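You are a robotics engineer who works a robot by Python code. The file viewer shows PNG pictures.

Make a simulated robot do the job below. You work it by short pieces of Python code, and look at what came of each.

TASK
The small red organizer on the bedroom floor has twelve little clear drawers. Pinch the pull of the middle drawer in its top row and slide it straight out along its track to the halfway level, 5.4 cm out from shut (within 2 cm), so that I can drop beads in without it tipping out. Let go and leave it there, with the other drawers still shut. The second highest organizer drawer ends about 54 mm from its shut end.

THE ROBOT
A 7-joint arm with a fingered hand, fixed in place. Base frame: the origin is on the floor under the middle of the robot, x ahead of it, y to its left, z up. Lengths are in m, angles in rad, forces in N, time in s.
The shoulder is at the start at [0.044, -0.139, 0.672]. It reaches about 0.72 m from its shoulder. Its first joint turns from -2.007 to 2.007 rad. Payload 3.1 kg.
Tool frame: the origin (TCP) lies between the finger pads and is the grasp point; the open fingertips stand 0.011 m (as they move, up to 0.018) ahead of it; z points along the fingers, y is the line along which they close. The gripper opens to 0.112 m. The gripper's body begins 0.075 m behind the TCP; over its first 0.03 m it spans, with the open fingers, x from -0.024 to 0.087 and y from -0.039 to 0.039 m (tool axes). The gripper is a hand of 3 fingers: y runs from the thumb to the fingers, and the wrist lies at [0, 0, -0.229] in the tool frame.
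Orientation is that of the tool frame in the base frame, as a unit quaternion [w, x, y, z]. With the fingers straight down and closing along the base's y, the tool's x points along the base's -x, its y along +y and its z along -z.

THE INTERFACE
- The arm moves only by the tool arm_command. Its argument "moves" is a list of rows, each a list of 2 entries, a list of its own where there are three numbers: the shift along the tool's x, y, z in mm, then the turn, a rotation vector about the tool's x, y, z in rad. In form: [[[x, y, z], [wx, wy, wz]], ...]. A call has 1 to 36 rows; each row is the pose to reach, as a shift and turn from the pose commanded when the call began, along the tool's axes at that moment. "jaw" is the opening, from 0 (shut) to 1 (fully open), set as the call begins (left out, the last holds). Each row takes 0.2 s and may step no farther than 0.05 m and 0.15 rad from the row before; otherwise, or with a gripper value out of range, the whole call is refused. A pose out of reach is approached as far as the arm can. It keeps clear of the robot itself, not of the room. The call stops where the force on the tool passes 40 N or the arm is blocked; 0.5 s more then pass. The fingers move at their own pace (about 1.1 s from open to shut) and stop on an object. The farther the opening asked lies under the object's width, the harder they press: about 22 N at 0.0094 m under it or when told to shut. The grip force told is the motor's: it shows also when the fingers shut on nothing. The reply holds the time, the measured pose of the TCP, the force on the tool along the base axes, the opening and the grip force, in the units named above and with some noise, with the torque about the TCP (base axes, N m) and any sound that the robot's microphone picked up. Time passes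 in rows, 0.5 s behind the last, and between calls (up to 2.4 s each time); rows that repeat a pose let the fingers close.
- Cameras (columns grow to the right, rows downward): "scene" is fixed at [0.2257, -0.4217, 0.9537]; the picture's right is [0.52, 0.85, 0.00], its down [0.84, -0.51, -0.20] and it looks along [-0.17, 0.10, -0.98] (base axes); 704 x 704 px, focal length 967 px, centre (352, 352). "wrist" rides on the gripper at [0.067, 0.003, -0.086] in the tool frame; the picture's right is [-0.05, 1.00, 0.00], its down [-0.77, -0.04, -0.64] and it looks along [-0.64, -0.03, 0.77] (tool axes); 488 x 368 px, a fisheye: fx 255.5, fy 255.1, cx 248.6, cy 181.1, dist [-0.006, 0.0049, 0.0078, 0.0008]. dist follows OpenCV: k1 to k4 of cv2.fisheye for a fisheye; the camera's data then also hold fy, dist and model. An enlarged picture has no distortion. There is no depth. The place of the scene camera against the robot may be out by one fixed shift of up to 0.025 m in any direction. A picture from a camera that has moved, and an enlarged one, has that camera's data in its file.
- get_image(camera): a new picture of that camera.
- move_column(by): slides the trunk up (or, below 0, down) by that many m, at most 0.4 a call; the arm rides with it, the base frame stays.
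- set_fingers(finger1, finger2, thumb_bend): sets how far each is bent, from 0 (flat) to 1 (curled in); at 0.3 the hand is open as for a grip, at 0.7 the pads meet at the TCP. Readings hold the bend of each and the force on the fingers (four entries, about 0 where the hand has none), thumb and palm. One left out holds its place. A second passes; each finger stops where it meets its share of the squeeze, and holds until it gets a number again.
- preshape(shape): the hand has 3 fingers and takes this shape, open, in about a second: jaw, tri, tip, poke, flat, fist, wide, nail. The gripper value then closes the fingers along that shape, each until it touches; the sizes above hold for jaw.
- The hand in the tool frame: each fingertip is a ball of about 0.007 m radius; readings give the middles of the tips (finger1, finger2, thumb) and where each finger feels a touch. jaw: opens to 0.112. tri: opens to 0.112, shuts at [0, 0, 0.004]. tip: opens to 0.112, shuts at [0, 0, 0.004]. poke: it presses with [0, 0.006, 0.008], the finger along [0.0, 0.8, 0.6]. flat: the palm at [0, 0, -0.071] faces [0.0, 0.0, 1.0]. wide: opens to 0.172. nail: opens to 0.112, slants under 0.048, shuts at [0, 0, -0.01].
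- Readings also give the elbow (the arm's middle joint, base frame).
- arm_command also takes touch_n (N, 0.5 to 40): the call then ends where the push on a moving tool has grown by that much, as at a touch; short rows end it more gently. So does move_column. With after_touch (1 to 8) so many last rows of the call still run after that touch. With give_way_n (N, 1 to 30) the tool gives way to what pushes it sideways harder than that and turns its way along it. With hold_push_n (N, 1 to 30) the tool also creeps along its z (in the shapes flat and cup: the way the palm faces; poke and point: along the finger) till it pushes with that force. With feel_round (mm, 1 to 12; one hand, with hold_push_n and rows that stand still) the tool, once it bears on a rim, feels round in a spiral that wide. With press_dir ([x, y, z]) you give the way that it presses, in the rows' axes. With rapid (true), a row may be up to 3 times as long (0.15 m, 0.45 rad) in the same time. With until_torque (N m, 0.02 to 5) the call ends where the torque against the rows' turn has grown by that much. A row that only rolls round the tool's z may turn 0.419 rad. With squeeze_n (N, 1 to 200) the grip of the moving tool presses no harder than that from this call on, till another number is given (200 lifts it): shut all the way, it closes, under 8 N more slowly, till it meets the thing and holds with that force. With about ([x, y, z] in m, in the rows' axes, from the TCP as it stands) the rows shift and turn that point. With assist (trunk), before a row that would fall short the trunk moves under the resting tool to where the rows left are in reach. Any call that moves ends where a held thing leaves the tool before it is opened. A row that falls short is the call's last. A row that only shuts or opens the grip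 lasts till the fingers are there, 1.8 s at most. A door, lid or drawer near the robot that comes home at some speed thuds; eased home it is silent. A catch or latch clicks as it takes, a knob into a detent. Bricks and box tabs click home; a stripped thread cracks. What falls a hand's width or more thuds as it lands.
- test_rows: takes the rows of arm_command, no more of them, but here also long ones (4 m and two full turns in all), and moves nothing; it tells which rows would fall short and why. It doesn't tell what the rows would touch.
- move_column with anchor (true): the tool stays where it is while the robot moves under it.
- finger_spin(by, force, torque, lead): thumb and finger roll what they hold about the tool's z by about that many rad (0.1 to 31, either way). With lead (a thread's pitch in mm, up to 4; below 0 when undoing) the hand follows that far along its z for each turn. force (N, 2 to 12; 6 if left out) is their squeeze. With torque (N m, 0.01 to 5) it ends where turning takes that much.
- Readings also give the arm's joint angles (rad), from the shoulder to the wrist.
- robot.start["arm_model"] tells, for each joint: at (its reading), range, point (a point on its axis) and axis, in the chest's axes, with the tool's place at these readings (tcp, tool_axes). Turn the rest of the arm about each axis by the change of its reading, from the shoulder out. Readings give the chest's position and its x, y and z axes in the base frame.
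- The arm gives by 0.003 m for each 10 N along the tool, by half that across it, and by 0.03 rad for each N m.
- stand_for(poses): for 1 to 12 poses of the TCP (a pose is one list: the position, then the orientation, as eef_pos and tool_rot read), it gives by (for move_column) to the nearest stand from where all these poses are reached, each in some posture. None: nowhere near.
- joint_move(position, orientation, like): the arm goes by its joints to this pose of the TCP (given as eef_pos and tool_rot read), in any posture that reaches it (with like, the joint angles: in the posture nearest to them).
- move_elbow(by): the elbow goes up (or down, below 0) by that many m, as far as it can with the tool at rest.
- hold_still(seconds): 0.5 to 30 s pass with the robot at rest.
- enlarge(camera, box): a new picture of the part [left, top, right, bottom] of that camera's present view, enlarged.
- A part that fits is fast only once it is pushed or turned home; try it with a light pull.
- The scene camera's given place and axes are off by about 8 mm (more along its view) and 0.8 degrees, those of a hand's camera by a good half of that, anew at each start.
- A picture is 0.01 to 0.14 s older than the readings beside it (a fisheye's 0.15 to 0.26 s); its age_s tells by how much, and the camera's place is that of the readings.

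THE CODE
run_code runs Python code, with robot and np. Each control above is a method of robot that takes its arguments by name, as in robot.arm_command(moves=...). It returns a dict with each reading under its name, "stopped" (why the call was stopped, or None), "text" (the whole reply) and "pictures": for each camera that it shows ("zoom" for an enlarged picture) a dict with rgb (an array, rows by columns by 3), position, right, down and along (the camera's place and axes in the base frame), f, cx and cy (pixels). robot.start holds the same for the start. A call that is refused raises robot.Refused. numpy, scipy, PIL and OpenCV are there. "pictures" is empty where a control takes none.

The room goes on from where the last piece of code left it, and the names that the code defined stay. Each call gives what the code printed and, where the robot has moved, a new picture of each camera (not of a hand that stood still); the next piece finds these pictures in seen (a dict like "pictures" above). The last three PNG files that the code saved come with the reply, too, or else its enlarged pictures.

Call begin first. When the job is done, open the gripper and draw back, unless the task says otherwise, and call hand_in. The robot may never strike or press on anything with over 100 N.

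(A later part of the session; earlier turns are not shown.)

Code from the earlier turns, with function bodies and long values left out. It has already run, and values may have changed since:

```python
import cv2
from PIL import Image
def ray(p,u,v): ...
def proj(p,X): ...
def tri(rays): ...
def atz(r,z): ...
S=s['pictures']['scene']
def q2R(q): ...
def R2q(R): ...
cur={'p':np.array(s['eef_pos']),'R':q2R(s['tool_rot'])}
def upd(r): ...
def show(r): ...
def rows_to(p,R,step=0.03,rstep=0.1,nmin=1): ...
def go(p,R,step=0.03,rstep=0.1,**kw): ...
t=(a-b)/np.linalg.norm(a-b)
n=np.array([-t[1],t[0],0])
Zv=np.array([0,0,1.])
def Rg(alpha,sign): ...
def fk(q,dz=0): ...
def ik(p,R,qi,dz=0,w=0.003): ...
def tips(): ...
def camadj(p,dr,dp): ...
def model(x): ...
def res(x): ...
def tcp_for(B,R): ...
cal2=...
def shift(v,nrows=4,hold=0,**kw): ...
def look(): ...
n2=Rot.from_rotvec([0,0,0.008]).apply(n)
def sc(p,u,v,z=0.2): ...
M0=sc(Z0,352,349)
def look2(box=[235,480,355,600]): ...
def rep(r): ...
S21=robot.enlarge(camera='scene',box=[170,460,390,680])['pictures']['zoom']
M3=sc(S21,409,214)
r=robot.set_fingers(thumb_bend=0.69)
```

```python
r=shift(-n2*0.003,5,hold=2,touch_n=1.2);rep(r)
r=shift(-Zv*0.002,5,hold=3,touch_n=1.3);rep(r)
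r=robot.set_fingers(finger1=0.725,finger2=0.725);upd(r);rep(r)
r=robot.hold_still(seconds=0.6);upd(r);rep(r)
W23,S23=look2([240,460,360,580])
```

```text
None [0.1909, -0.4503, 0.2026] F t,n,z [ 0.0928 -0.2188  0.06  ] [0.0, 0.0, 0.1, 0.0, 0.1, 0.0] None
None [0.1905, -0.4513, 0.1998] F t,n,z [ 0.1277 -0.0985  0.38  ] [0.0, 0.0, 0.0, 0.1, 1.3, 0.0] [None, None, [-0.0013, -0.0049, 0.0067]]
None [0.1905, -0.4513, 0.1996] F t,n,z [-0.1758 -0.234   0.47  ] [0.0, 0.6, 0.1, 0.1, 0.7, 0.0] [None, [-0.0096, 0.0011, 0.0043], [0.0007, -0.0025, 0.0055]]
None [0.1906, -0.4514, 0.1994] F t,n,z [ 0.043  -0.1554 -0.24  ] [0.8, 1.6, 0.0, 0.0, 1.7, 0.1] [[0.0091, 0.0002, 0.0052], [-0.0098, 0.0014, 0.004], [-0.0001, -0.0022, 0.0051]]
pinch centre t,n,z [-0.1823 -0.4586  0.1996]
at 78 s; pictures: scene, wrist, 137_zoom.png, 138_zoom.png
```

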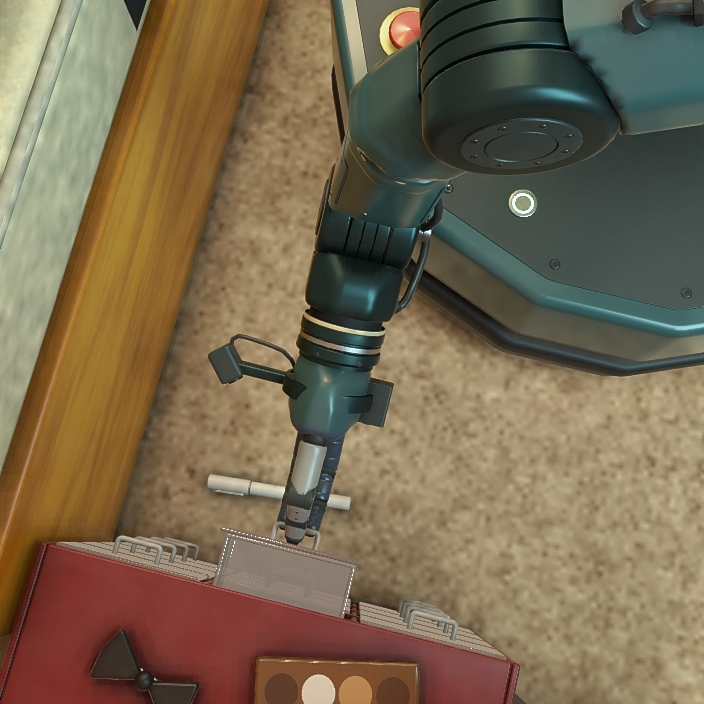

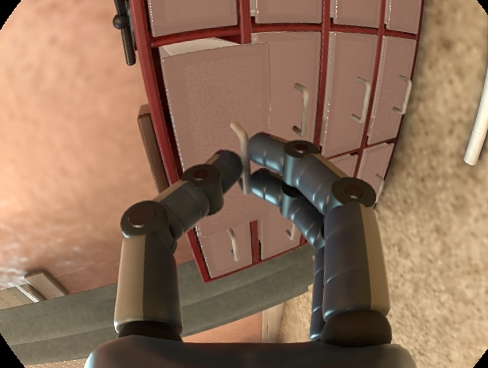

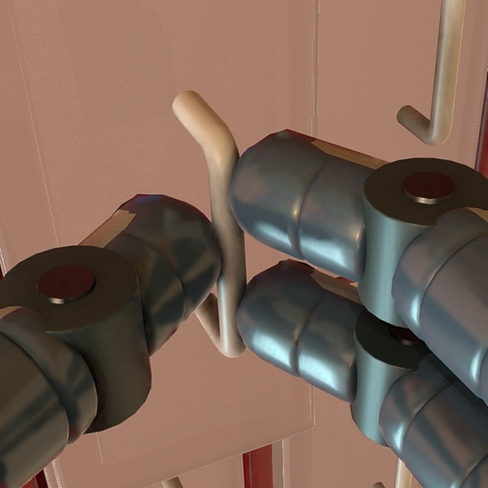

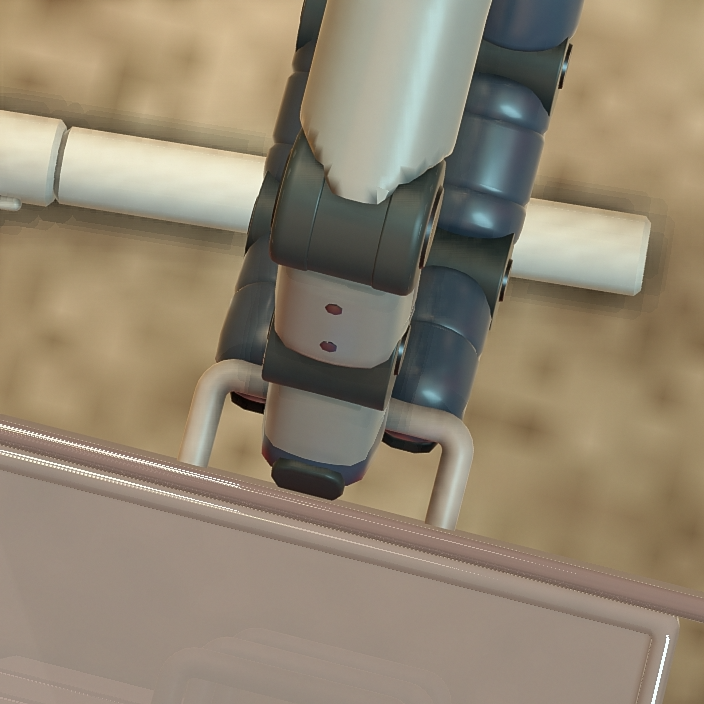

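```python
r=shift(n2*0.0163-Zv*0.0003,7,hold=1,touch_n=6);rep(r)
W24=robot.enlarge(camera='wrist',box=[185,100,315,230])['pictures']['zoom']
S24=robot.enlarge(camera='scene',box=[170,460,390,680])['pictures']['zoom']
print(proj(camadj(S24,cal2[12:15],cal2[15:18]),M0+n2*0.054))
```

```text
stopped in row 7: the held thing left the tool; the commanded pose is now the measured one [0.1812, -0.4411, 0.1993] F t,n,z [-0.5657 -0.0023  0.5   ] [0.0, 0.0, 0.0, 0.0, 0.2, 0.0] None
[426.2242 154.3755]
at 80 s; pictures: scene, wrist, 141_zoom.png, 142_zoom.png
```

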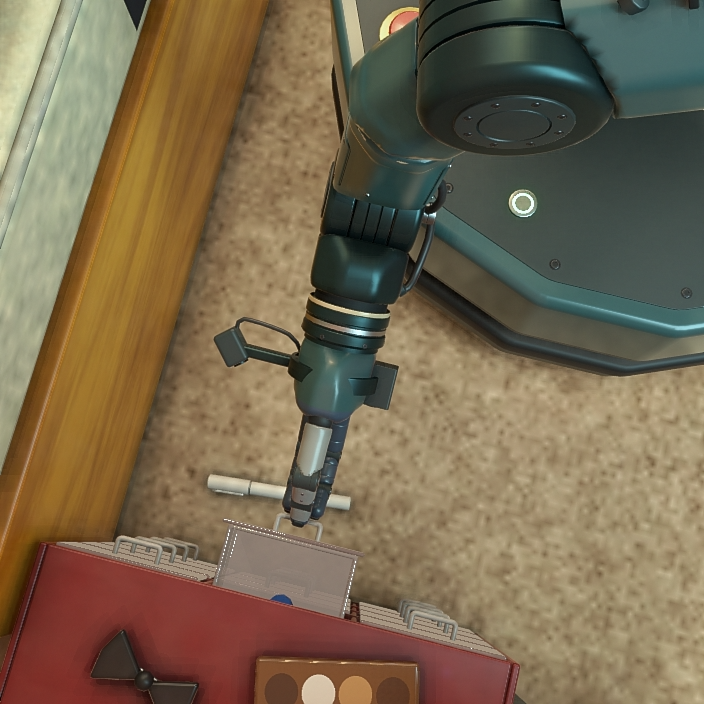

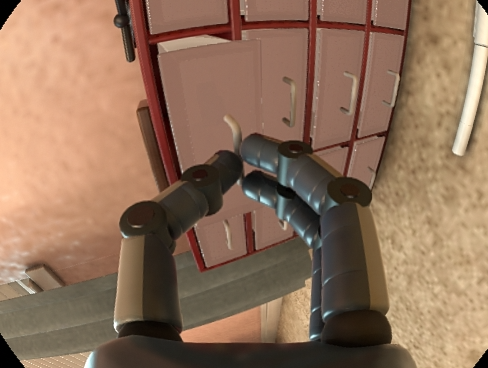

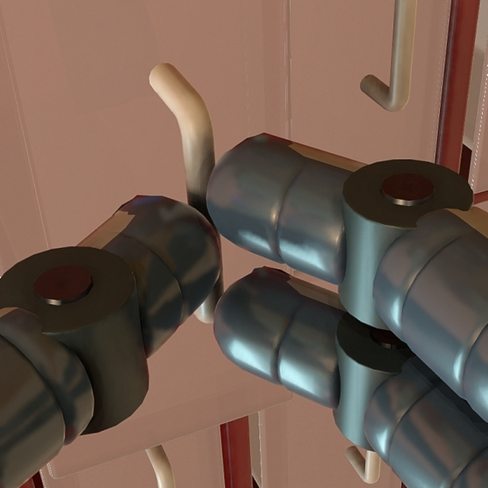

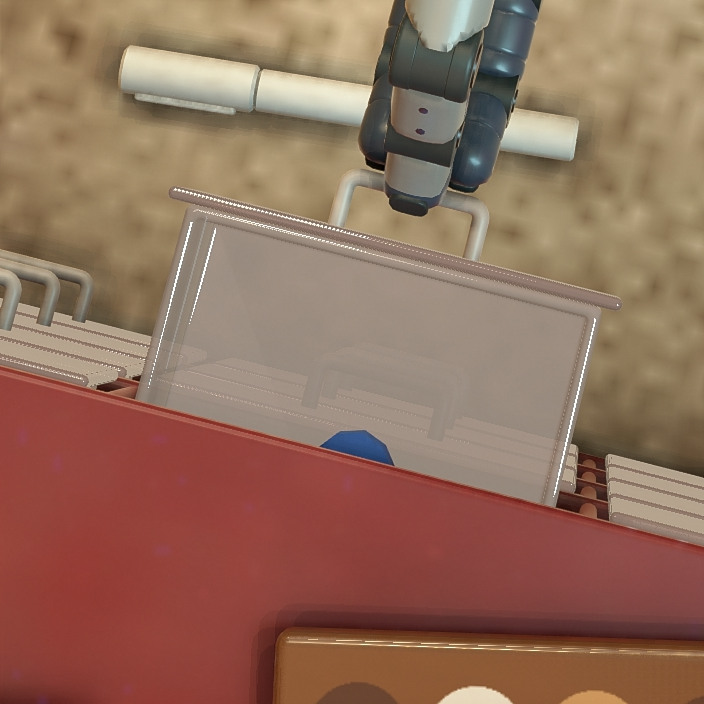

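```python
M4=sc(S24,415,191);print('out',(M4-M0)@n, M4@t,M4@n)
r=robot.set_fingers(finger1=0.64,finger2=0.64);upd(r);rep(r)
r=shift(Zv*0.003,3,hold=2);rep(r)
r=shift(-n2*0.005,5,hold=2,touch_n=1.2);rep(r);print(r['bend'],r['fingertips'])
W25,S25=look2([240,460,360,580])
```

```text
out 0.04507226402370084 -0.18071009988854214 -0.45152750524805524
None [0.1823, -0.4409, 0.2003] F t,n,z [ 0.0783 -0.1199  0.06  ] [0.0, 0.0, 0.0, 0.1, 0.1, 0.0] None
None [0.1821, -0.4424, 0.204] F t,n,z [-0.1123 -0.2126  0.18  ] [0.1, 0.0, 0.1, 0.0, 0.1, 0.1] None
None [0.1859, -0.4442, 0.203] F t,n,z [0.261  0.1495 0.06  ] [0.1, 0.0, 0.0, 0.0, 0.0, 0.0] None
[0.64, 0.64, 0.7] [[0.0094, 0.0143, 0.0036], [-0.0105, 0.0151, 0.0041], [0.0001, -0.0087, 0.0048]]
pinch centre t,n,z [-0.1806 -0.4491  0.1985]
at 84 s; pictures: scene, wrist, 147_zoom.png, 148_zoom.png
```

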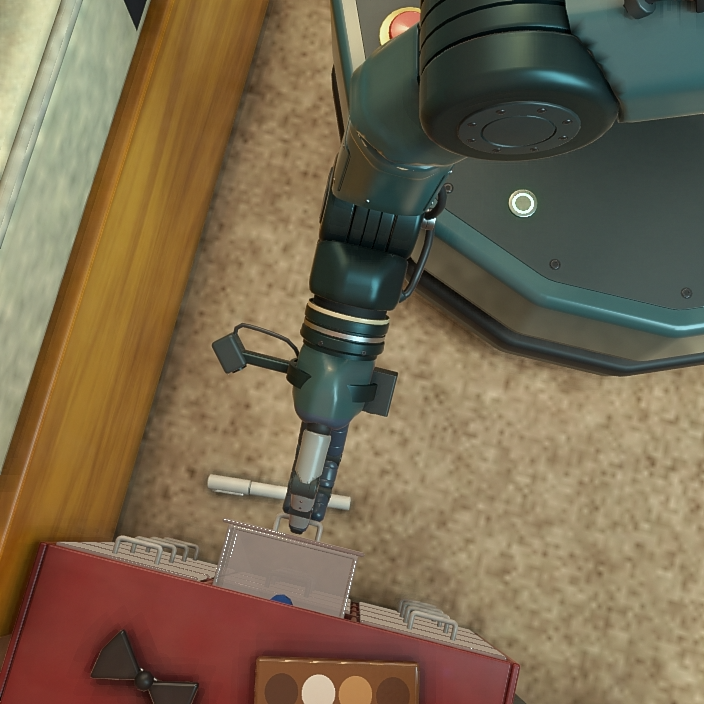

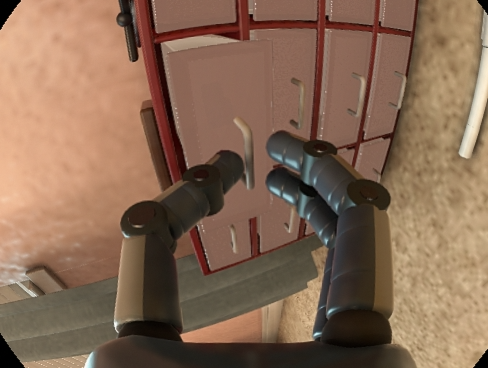

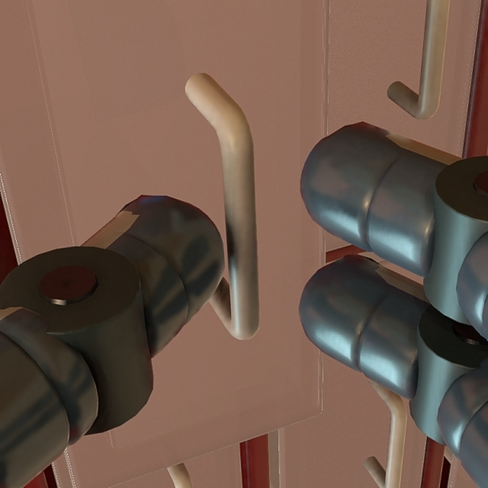

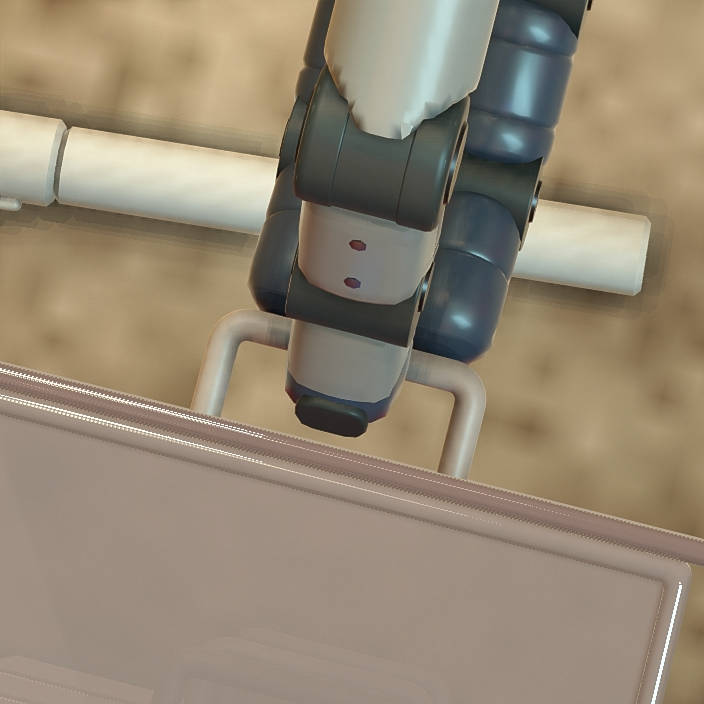

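```python
r=shift(-n2*0.0023,4,hold=2,touch_n=1.2);rep(r)
r=shift(-Zv*0.004,8,hold=3,touch_n=1.5);rep(r)
r=robot.set_fingers(finger1=0.71,finger2=0.71);upd(r);rep(r)
r=robot.hold_still(seconds=0.5);upd(r);rep(r)
r=shift(n2*0.010-Zv*0.0005,5,hold=1,touch_n=6);rep(r)
W26=robot.enlarge(camera='wrist',box=[185,100,315,230])['pictures']['zoom']
S26=robot.enlarge(camera='scene',box=[170,460,390,680])['pictures']['zoom']
```

```text
None [0.1869, -0.4469, 0.2018] F t,n,z [-0.1196 -0.149  -0.19  ] [0.0, 0.1, 0.1, 0.1, 0.0, 0.1] None
stopped in row 11: the force on the tool changed by as much as was asked; the commanded pose now lies on the row's line, as far along as the tool got [0.1877, -0.448, 0.1997] F t,n,z [0.3392 0.0579 1.04  ] [0.1, 0.1, 0.1, 0.0, 1.3, 0.1] [None, None, [-0.0006, -0.0029, 0.005]]
None [0.1874, -0.4478, 0.1999] F t,n,z [-0.0006  0.1414  1.37  ] [0.1, 0.1, 0.1, 0.0, 2.7, 0.0] [None, None, [-0.0015, -0.0048, 0.0072]]
None [0.1884, -0.4474, 0.1996] F t,n,z [-0.1272 -0.0146  0.42  ] [0.5, 0.8, 0.0, 0.0, 0.4, 0.0] [[0.0097, 0.0004, 0.0054], [-0.0095, 0.0012, 0.0043], [0.0002, -0.0039, 0.0037]]
None [0.1803, -0.441, 0.1995] F t,n,z [0.9133 1.4886 0.6   ] [0.1, 0.6, 0.0, 0.1, 1.0, 0.0] [None, [-0.0102, 0.0, 0.0053], [-0.0005, -0.0046, 0.0043]]
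at 92 s; pictures: scene, wrist, 155_zoom.png, 156_zoom.png
```

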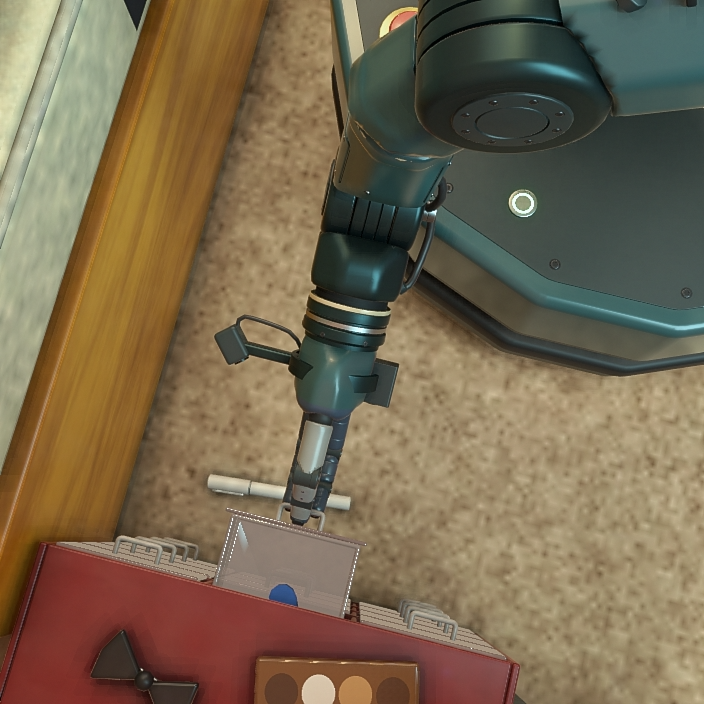

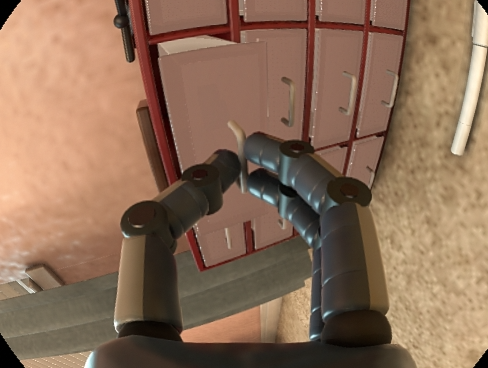

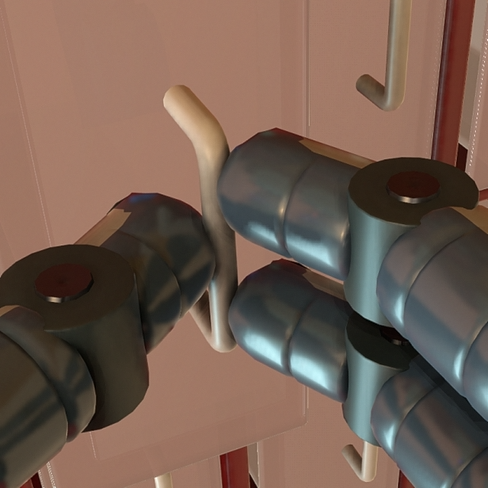

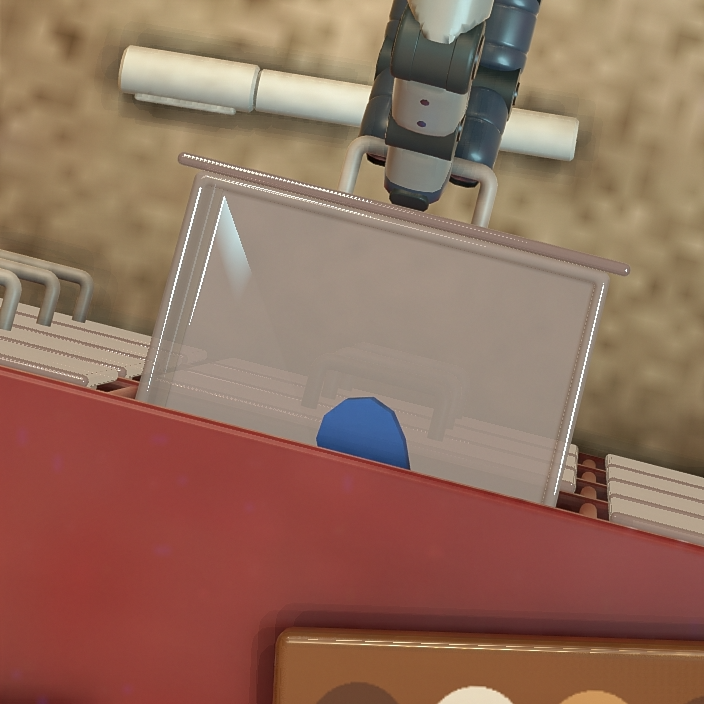

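```python
r=robot.set_fingers(finger1=0.62,finger2=0.62);upd(r);rep(r)
r=shift(Zv*0.005+n2*0.0005,4,hold=2);rep(r)
rows=rows_to(cur['p']+n2*0.022,cur['R'],0.004)
print(robot.test_rows(moves=rows)['text'])
r=shift(n2*0.022,8,hold=1,touch_n=2);rep(r)
S27=robot.enlarge(camera='scene',box=[170,460,390,680])['pictures']['zoom']
pf=cur['p']+n2*0.02+Zv*0.11; Rf=Rg(np.radians(38),-1)
print(robot.test_rows(moves=rows_to(pf,Rf,0.015,0.05))['text'])
```

```text
None [0.1802, -0.4409, 0.2] F t,n,z [ 0.0569 -0.0846  2.06  ] [0.0, 0.0, 0.1, 0.0, 3.8, 0.1] [None, None, [0.0002, -0.0049, 0.0065]]
None [0.1799, -0.439, 0.2046] F t,n,z [0.1483 0.0501 0.08  ] [0.0, 0.0, 0.0, 0.0, 0.1, 0.1] None
every row is in reach
fingertips at the last pose, as now bent (base frame): [[0.156, -0.429, 0.186], [0.17, -0.415, 0.186], [0.169, -0.429, 0.211]]
None [0.1656, -0.424, 0.2033] F t,n,z [ 0.0721 -0.3533  0.1   ] [0.0, 0.1, 0.0, 0.0, 0.1, 0.0] None
every row is in reach
fingertips at the last pose, as now bent (base frame): [[0.138, -0.412, 0.297], [0.152, -0.397, 0.298], [0.156, -0.416, 0.319]]
at 97 s; pictures: scene, wrist, 162_zoom.png
```

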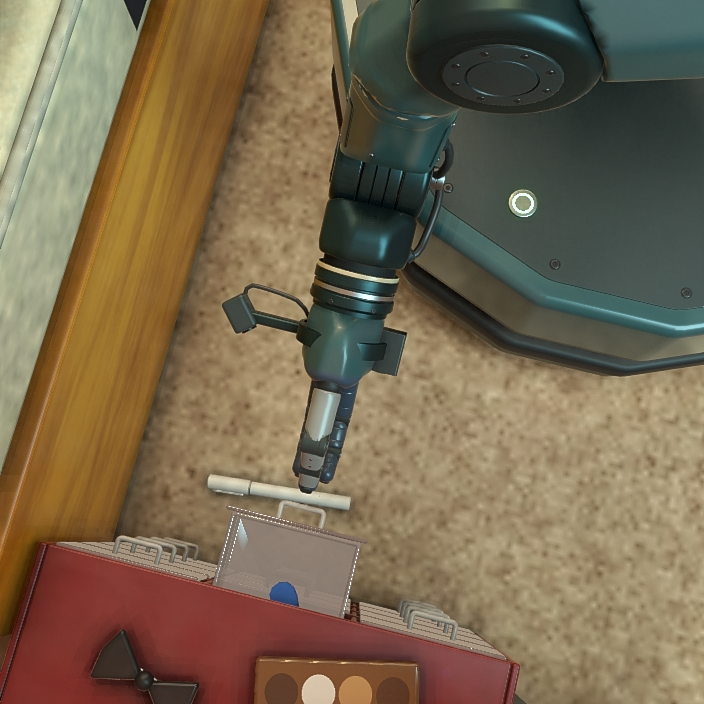

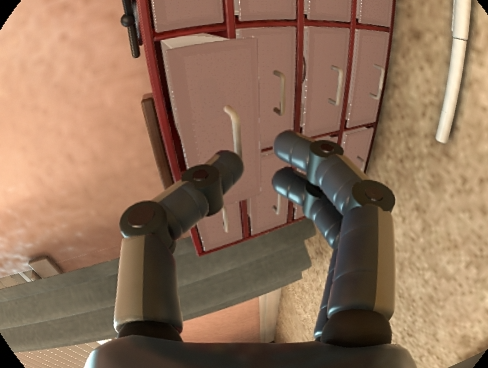

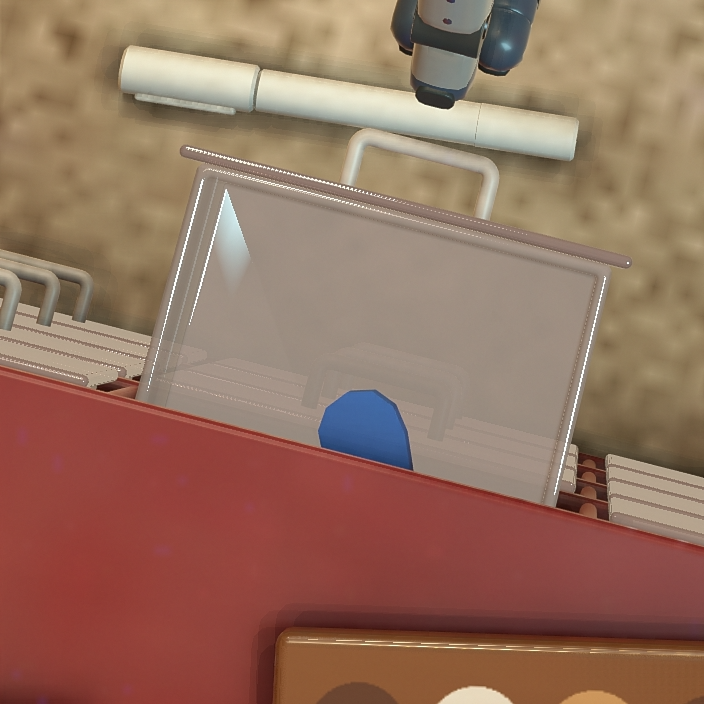

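```python
r=go(pf,Rf,0.012,0.04,touch_n=4);rep(r)
r=shift(np.zeros(3),1,hold=5,jaw=1.0,squeeze_n=200)
r=robot.hold_still(seconds=3);upd(r);show(r)
M5=sc(S27,426,150);print('out',(M5-M0)@n)
Sf=robot.enlarge(camera='scene',box=[170,460,390,680])['pictures']['zoom']
print('change since release',np.abs(cv2.GaussianBlur(Sf['rgb'][150:].astype(float),(0,0),2)-cv2.GaussianBlur(S27['rgb'][150:].astype(float),(0,0),2)).mean())
Wf=robot.enlarge(camera='wrist',box=[200,0,420,220])['pictures']['zoom']
now=robot.get_image(camera='scene')['pictures']['scene']['rgb']
Image.fromarray(np.vstack([S['rgb'][460:,:560],now[460:,:560]])).resize((1120,976),Image.LANCZOS).save('cmp.png')
Image.fromarray(Sf['rgb']).save('sf.png');Image.fromarray(Wf['rgb']).save('wf.png')
```

```text
None [0.1509, -0.4098, 0.3137] F t,n,z [-0.2817 -0.284   0.5   ] [0.1, 0.0, 0.1, 0.1, 0.1, 0.1] None
stopped None
time 106.7
eef_pos [0.1509, -0.4099, 0.3138]
tool_rot [0.165, -0.341, 0.832, -0.405]
ft_force [0.4, -1.0, 0.1]
moment [0.0, 0.02, 0.01]
grip_width 0.1113
grasp_force 0.0
finger forces [0.0, 0.0, 0.0, 0.0, 0.0, 0.0]
fingertips [[0.0099, 0.0627, 0.0046], [-0.0102, 0.0619, 0.0039], [0.0001, -0.0648, 0.0026]]
joint angles [0.202, 1.967, 1.096, 1.831, 1.593, 0.881, 0.276]
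elbow [0.0742, -0.2122, 0.6698]
trunk travel left (down, up) [-0.17, 0.82]
out 0.05492239079631768
change since release 2.603136566274476
at 107 s; pictures: scene, wrist, cmp.png, sf.png, wf.png
```

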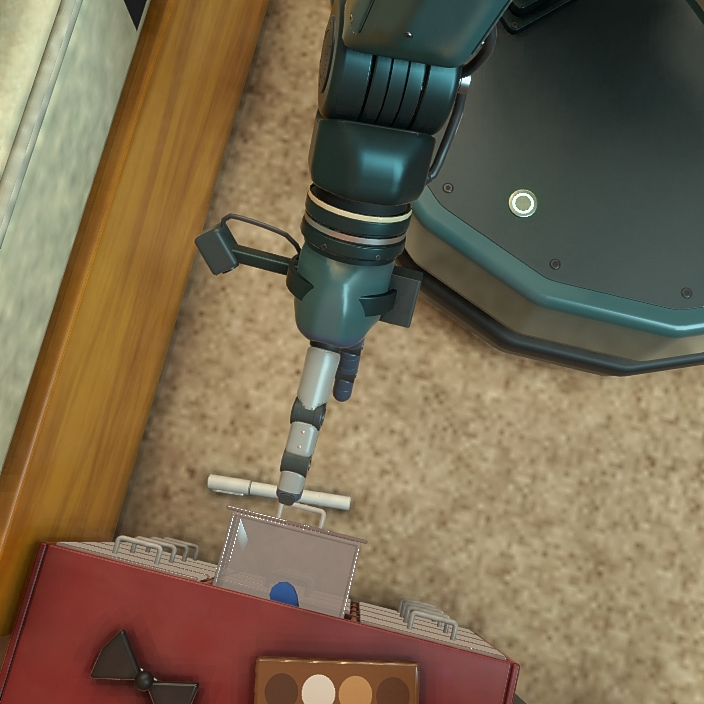

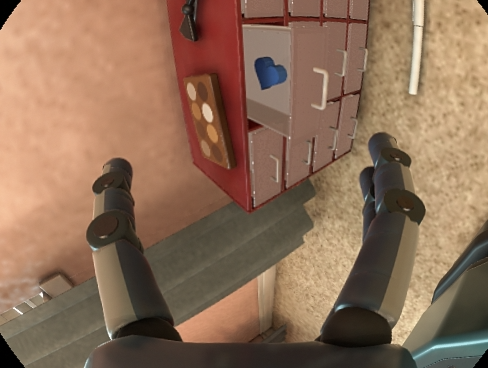

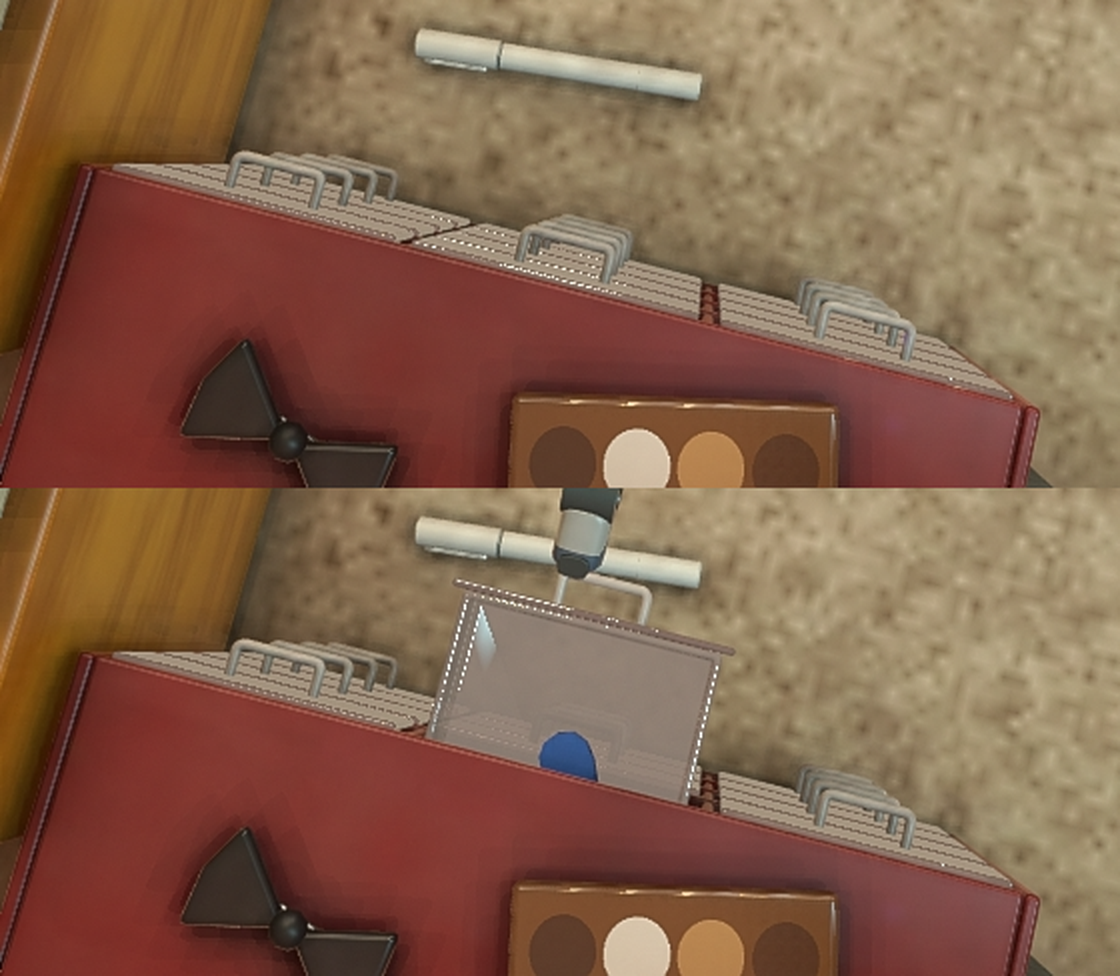

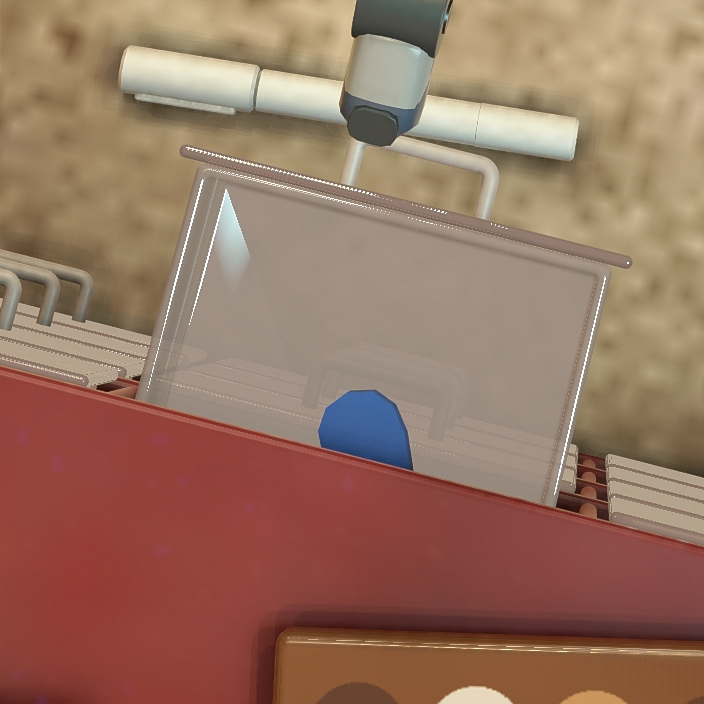

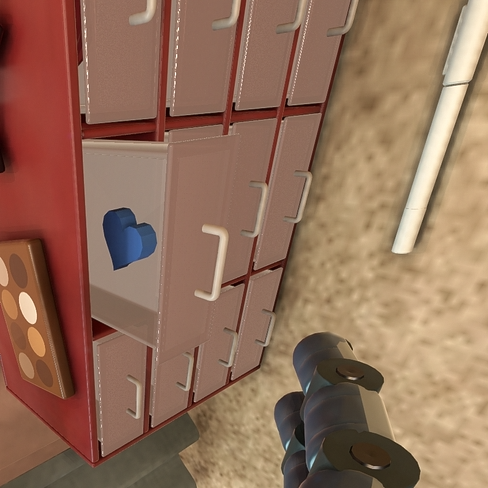

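Request:
hand_in()

```text
Handed in.
```

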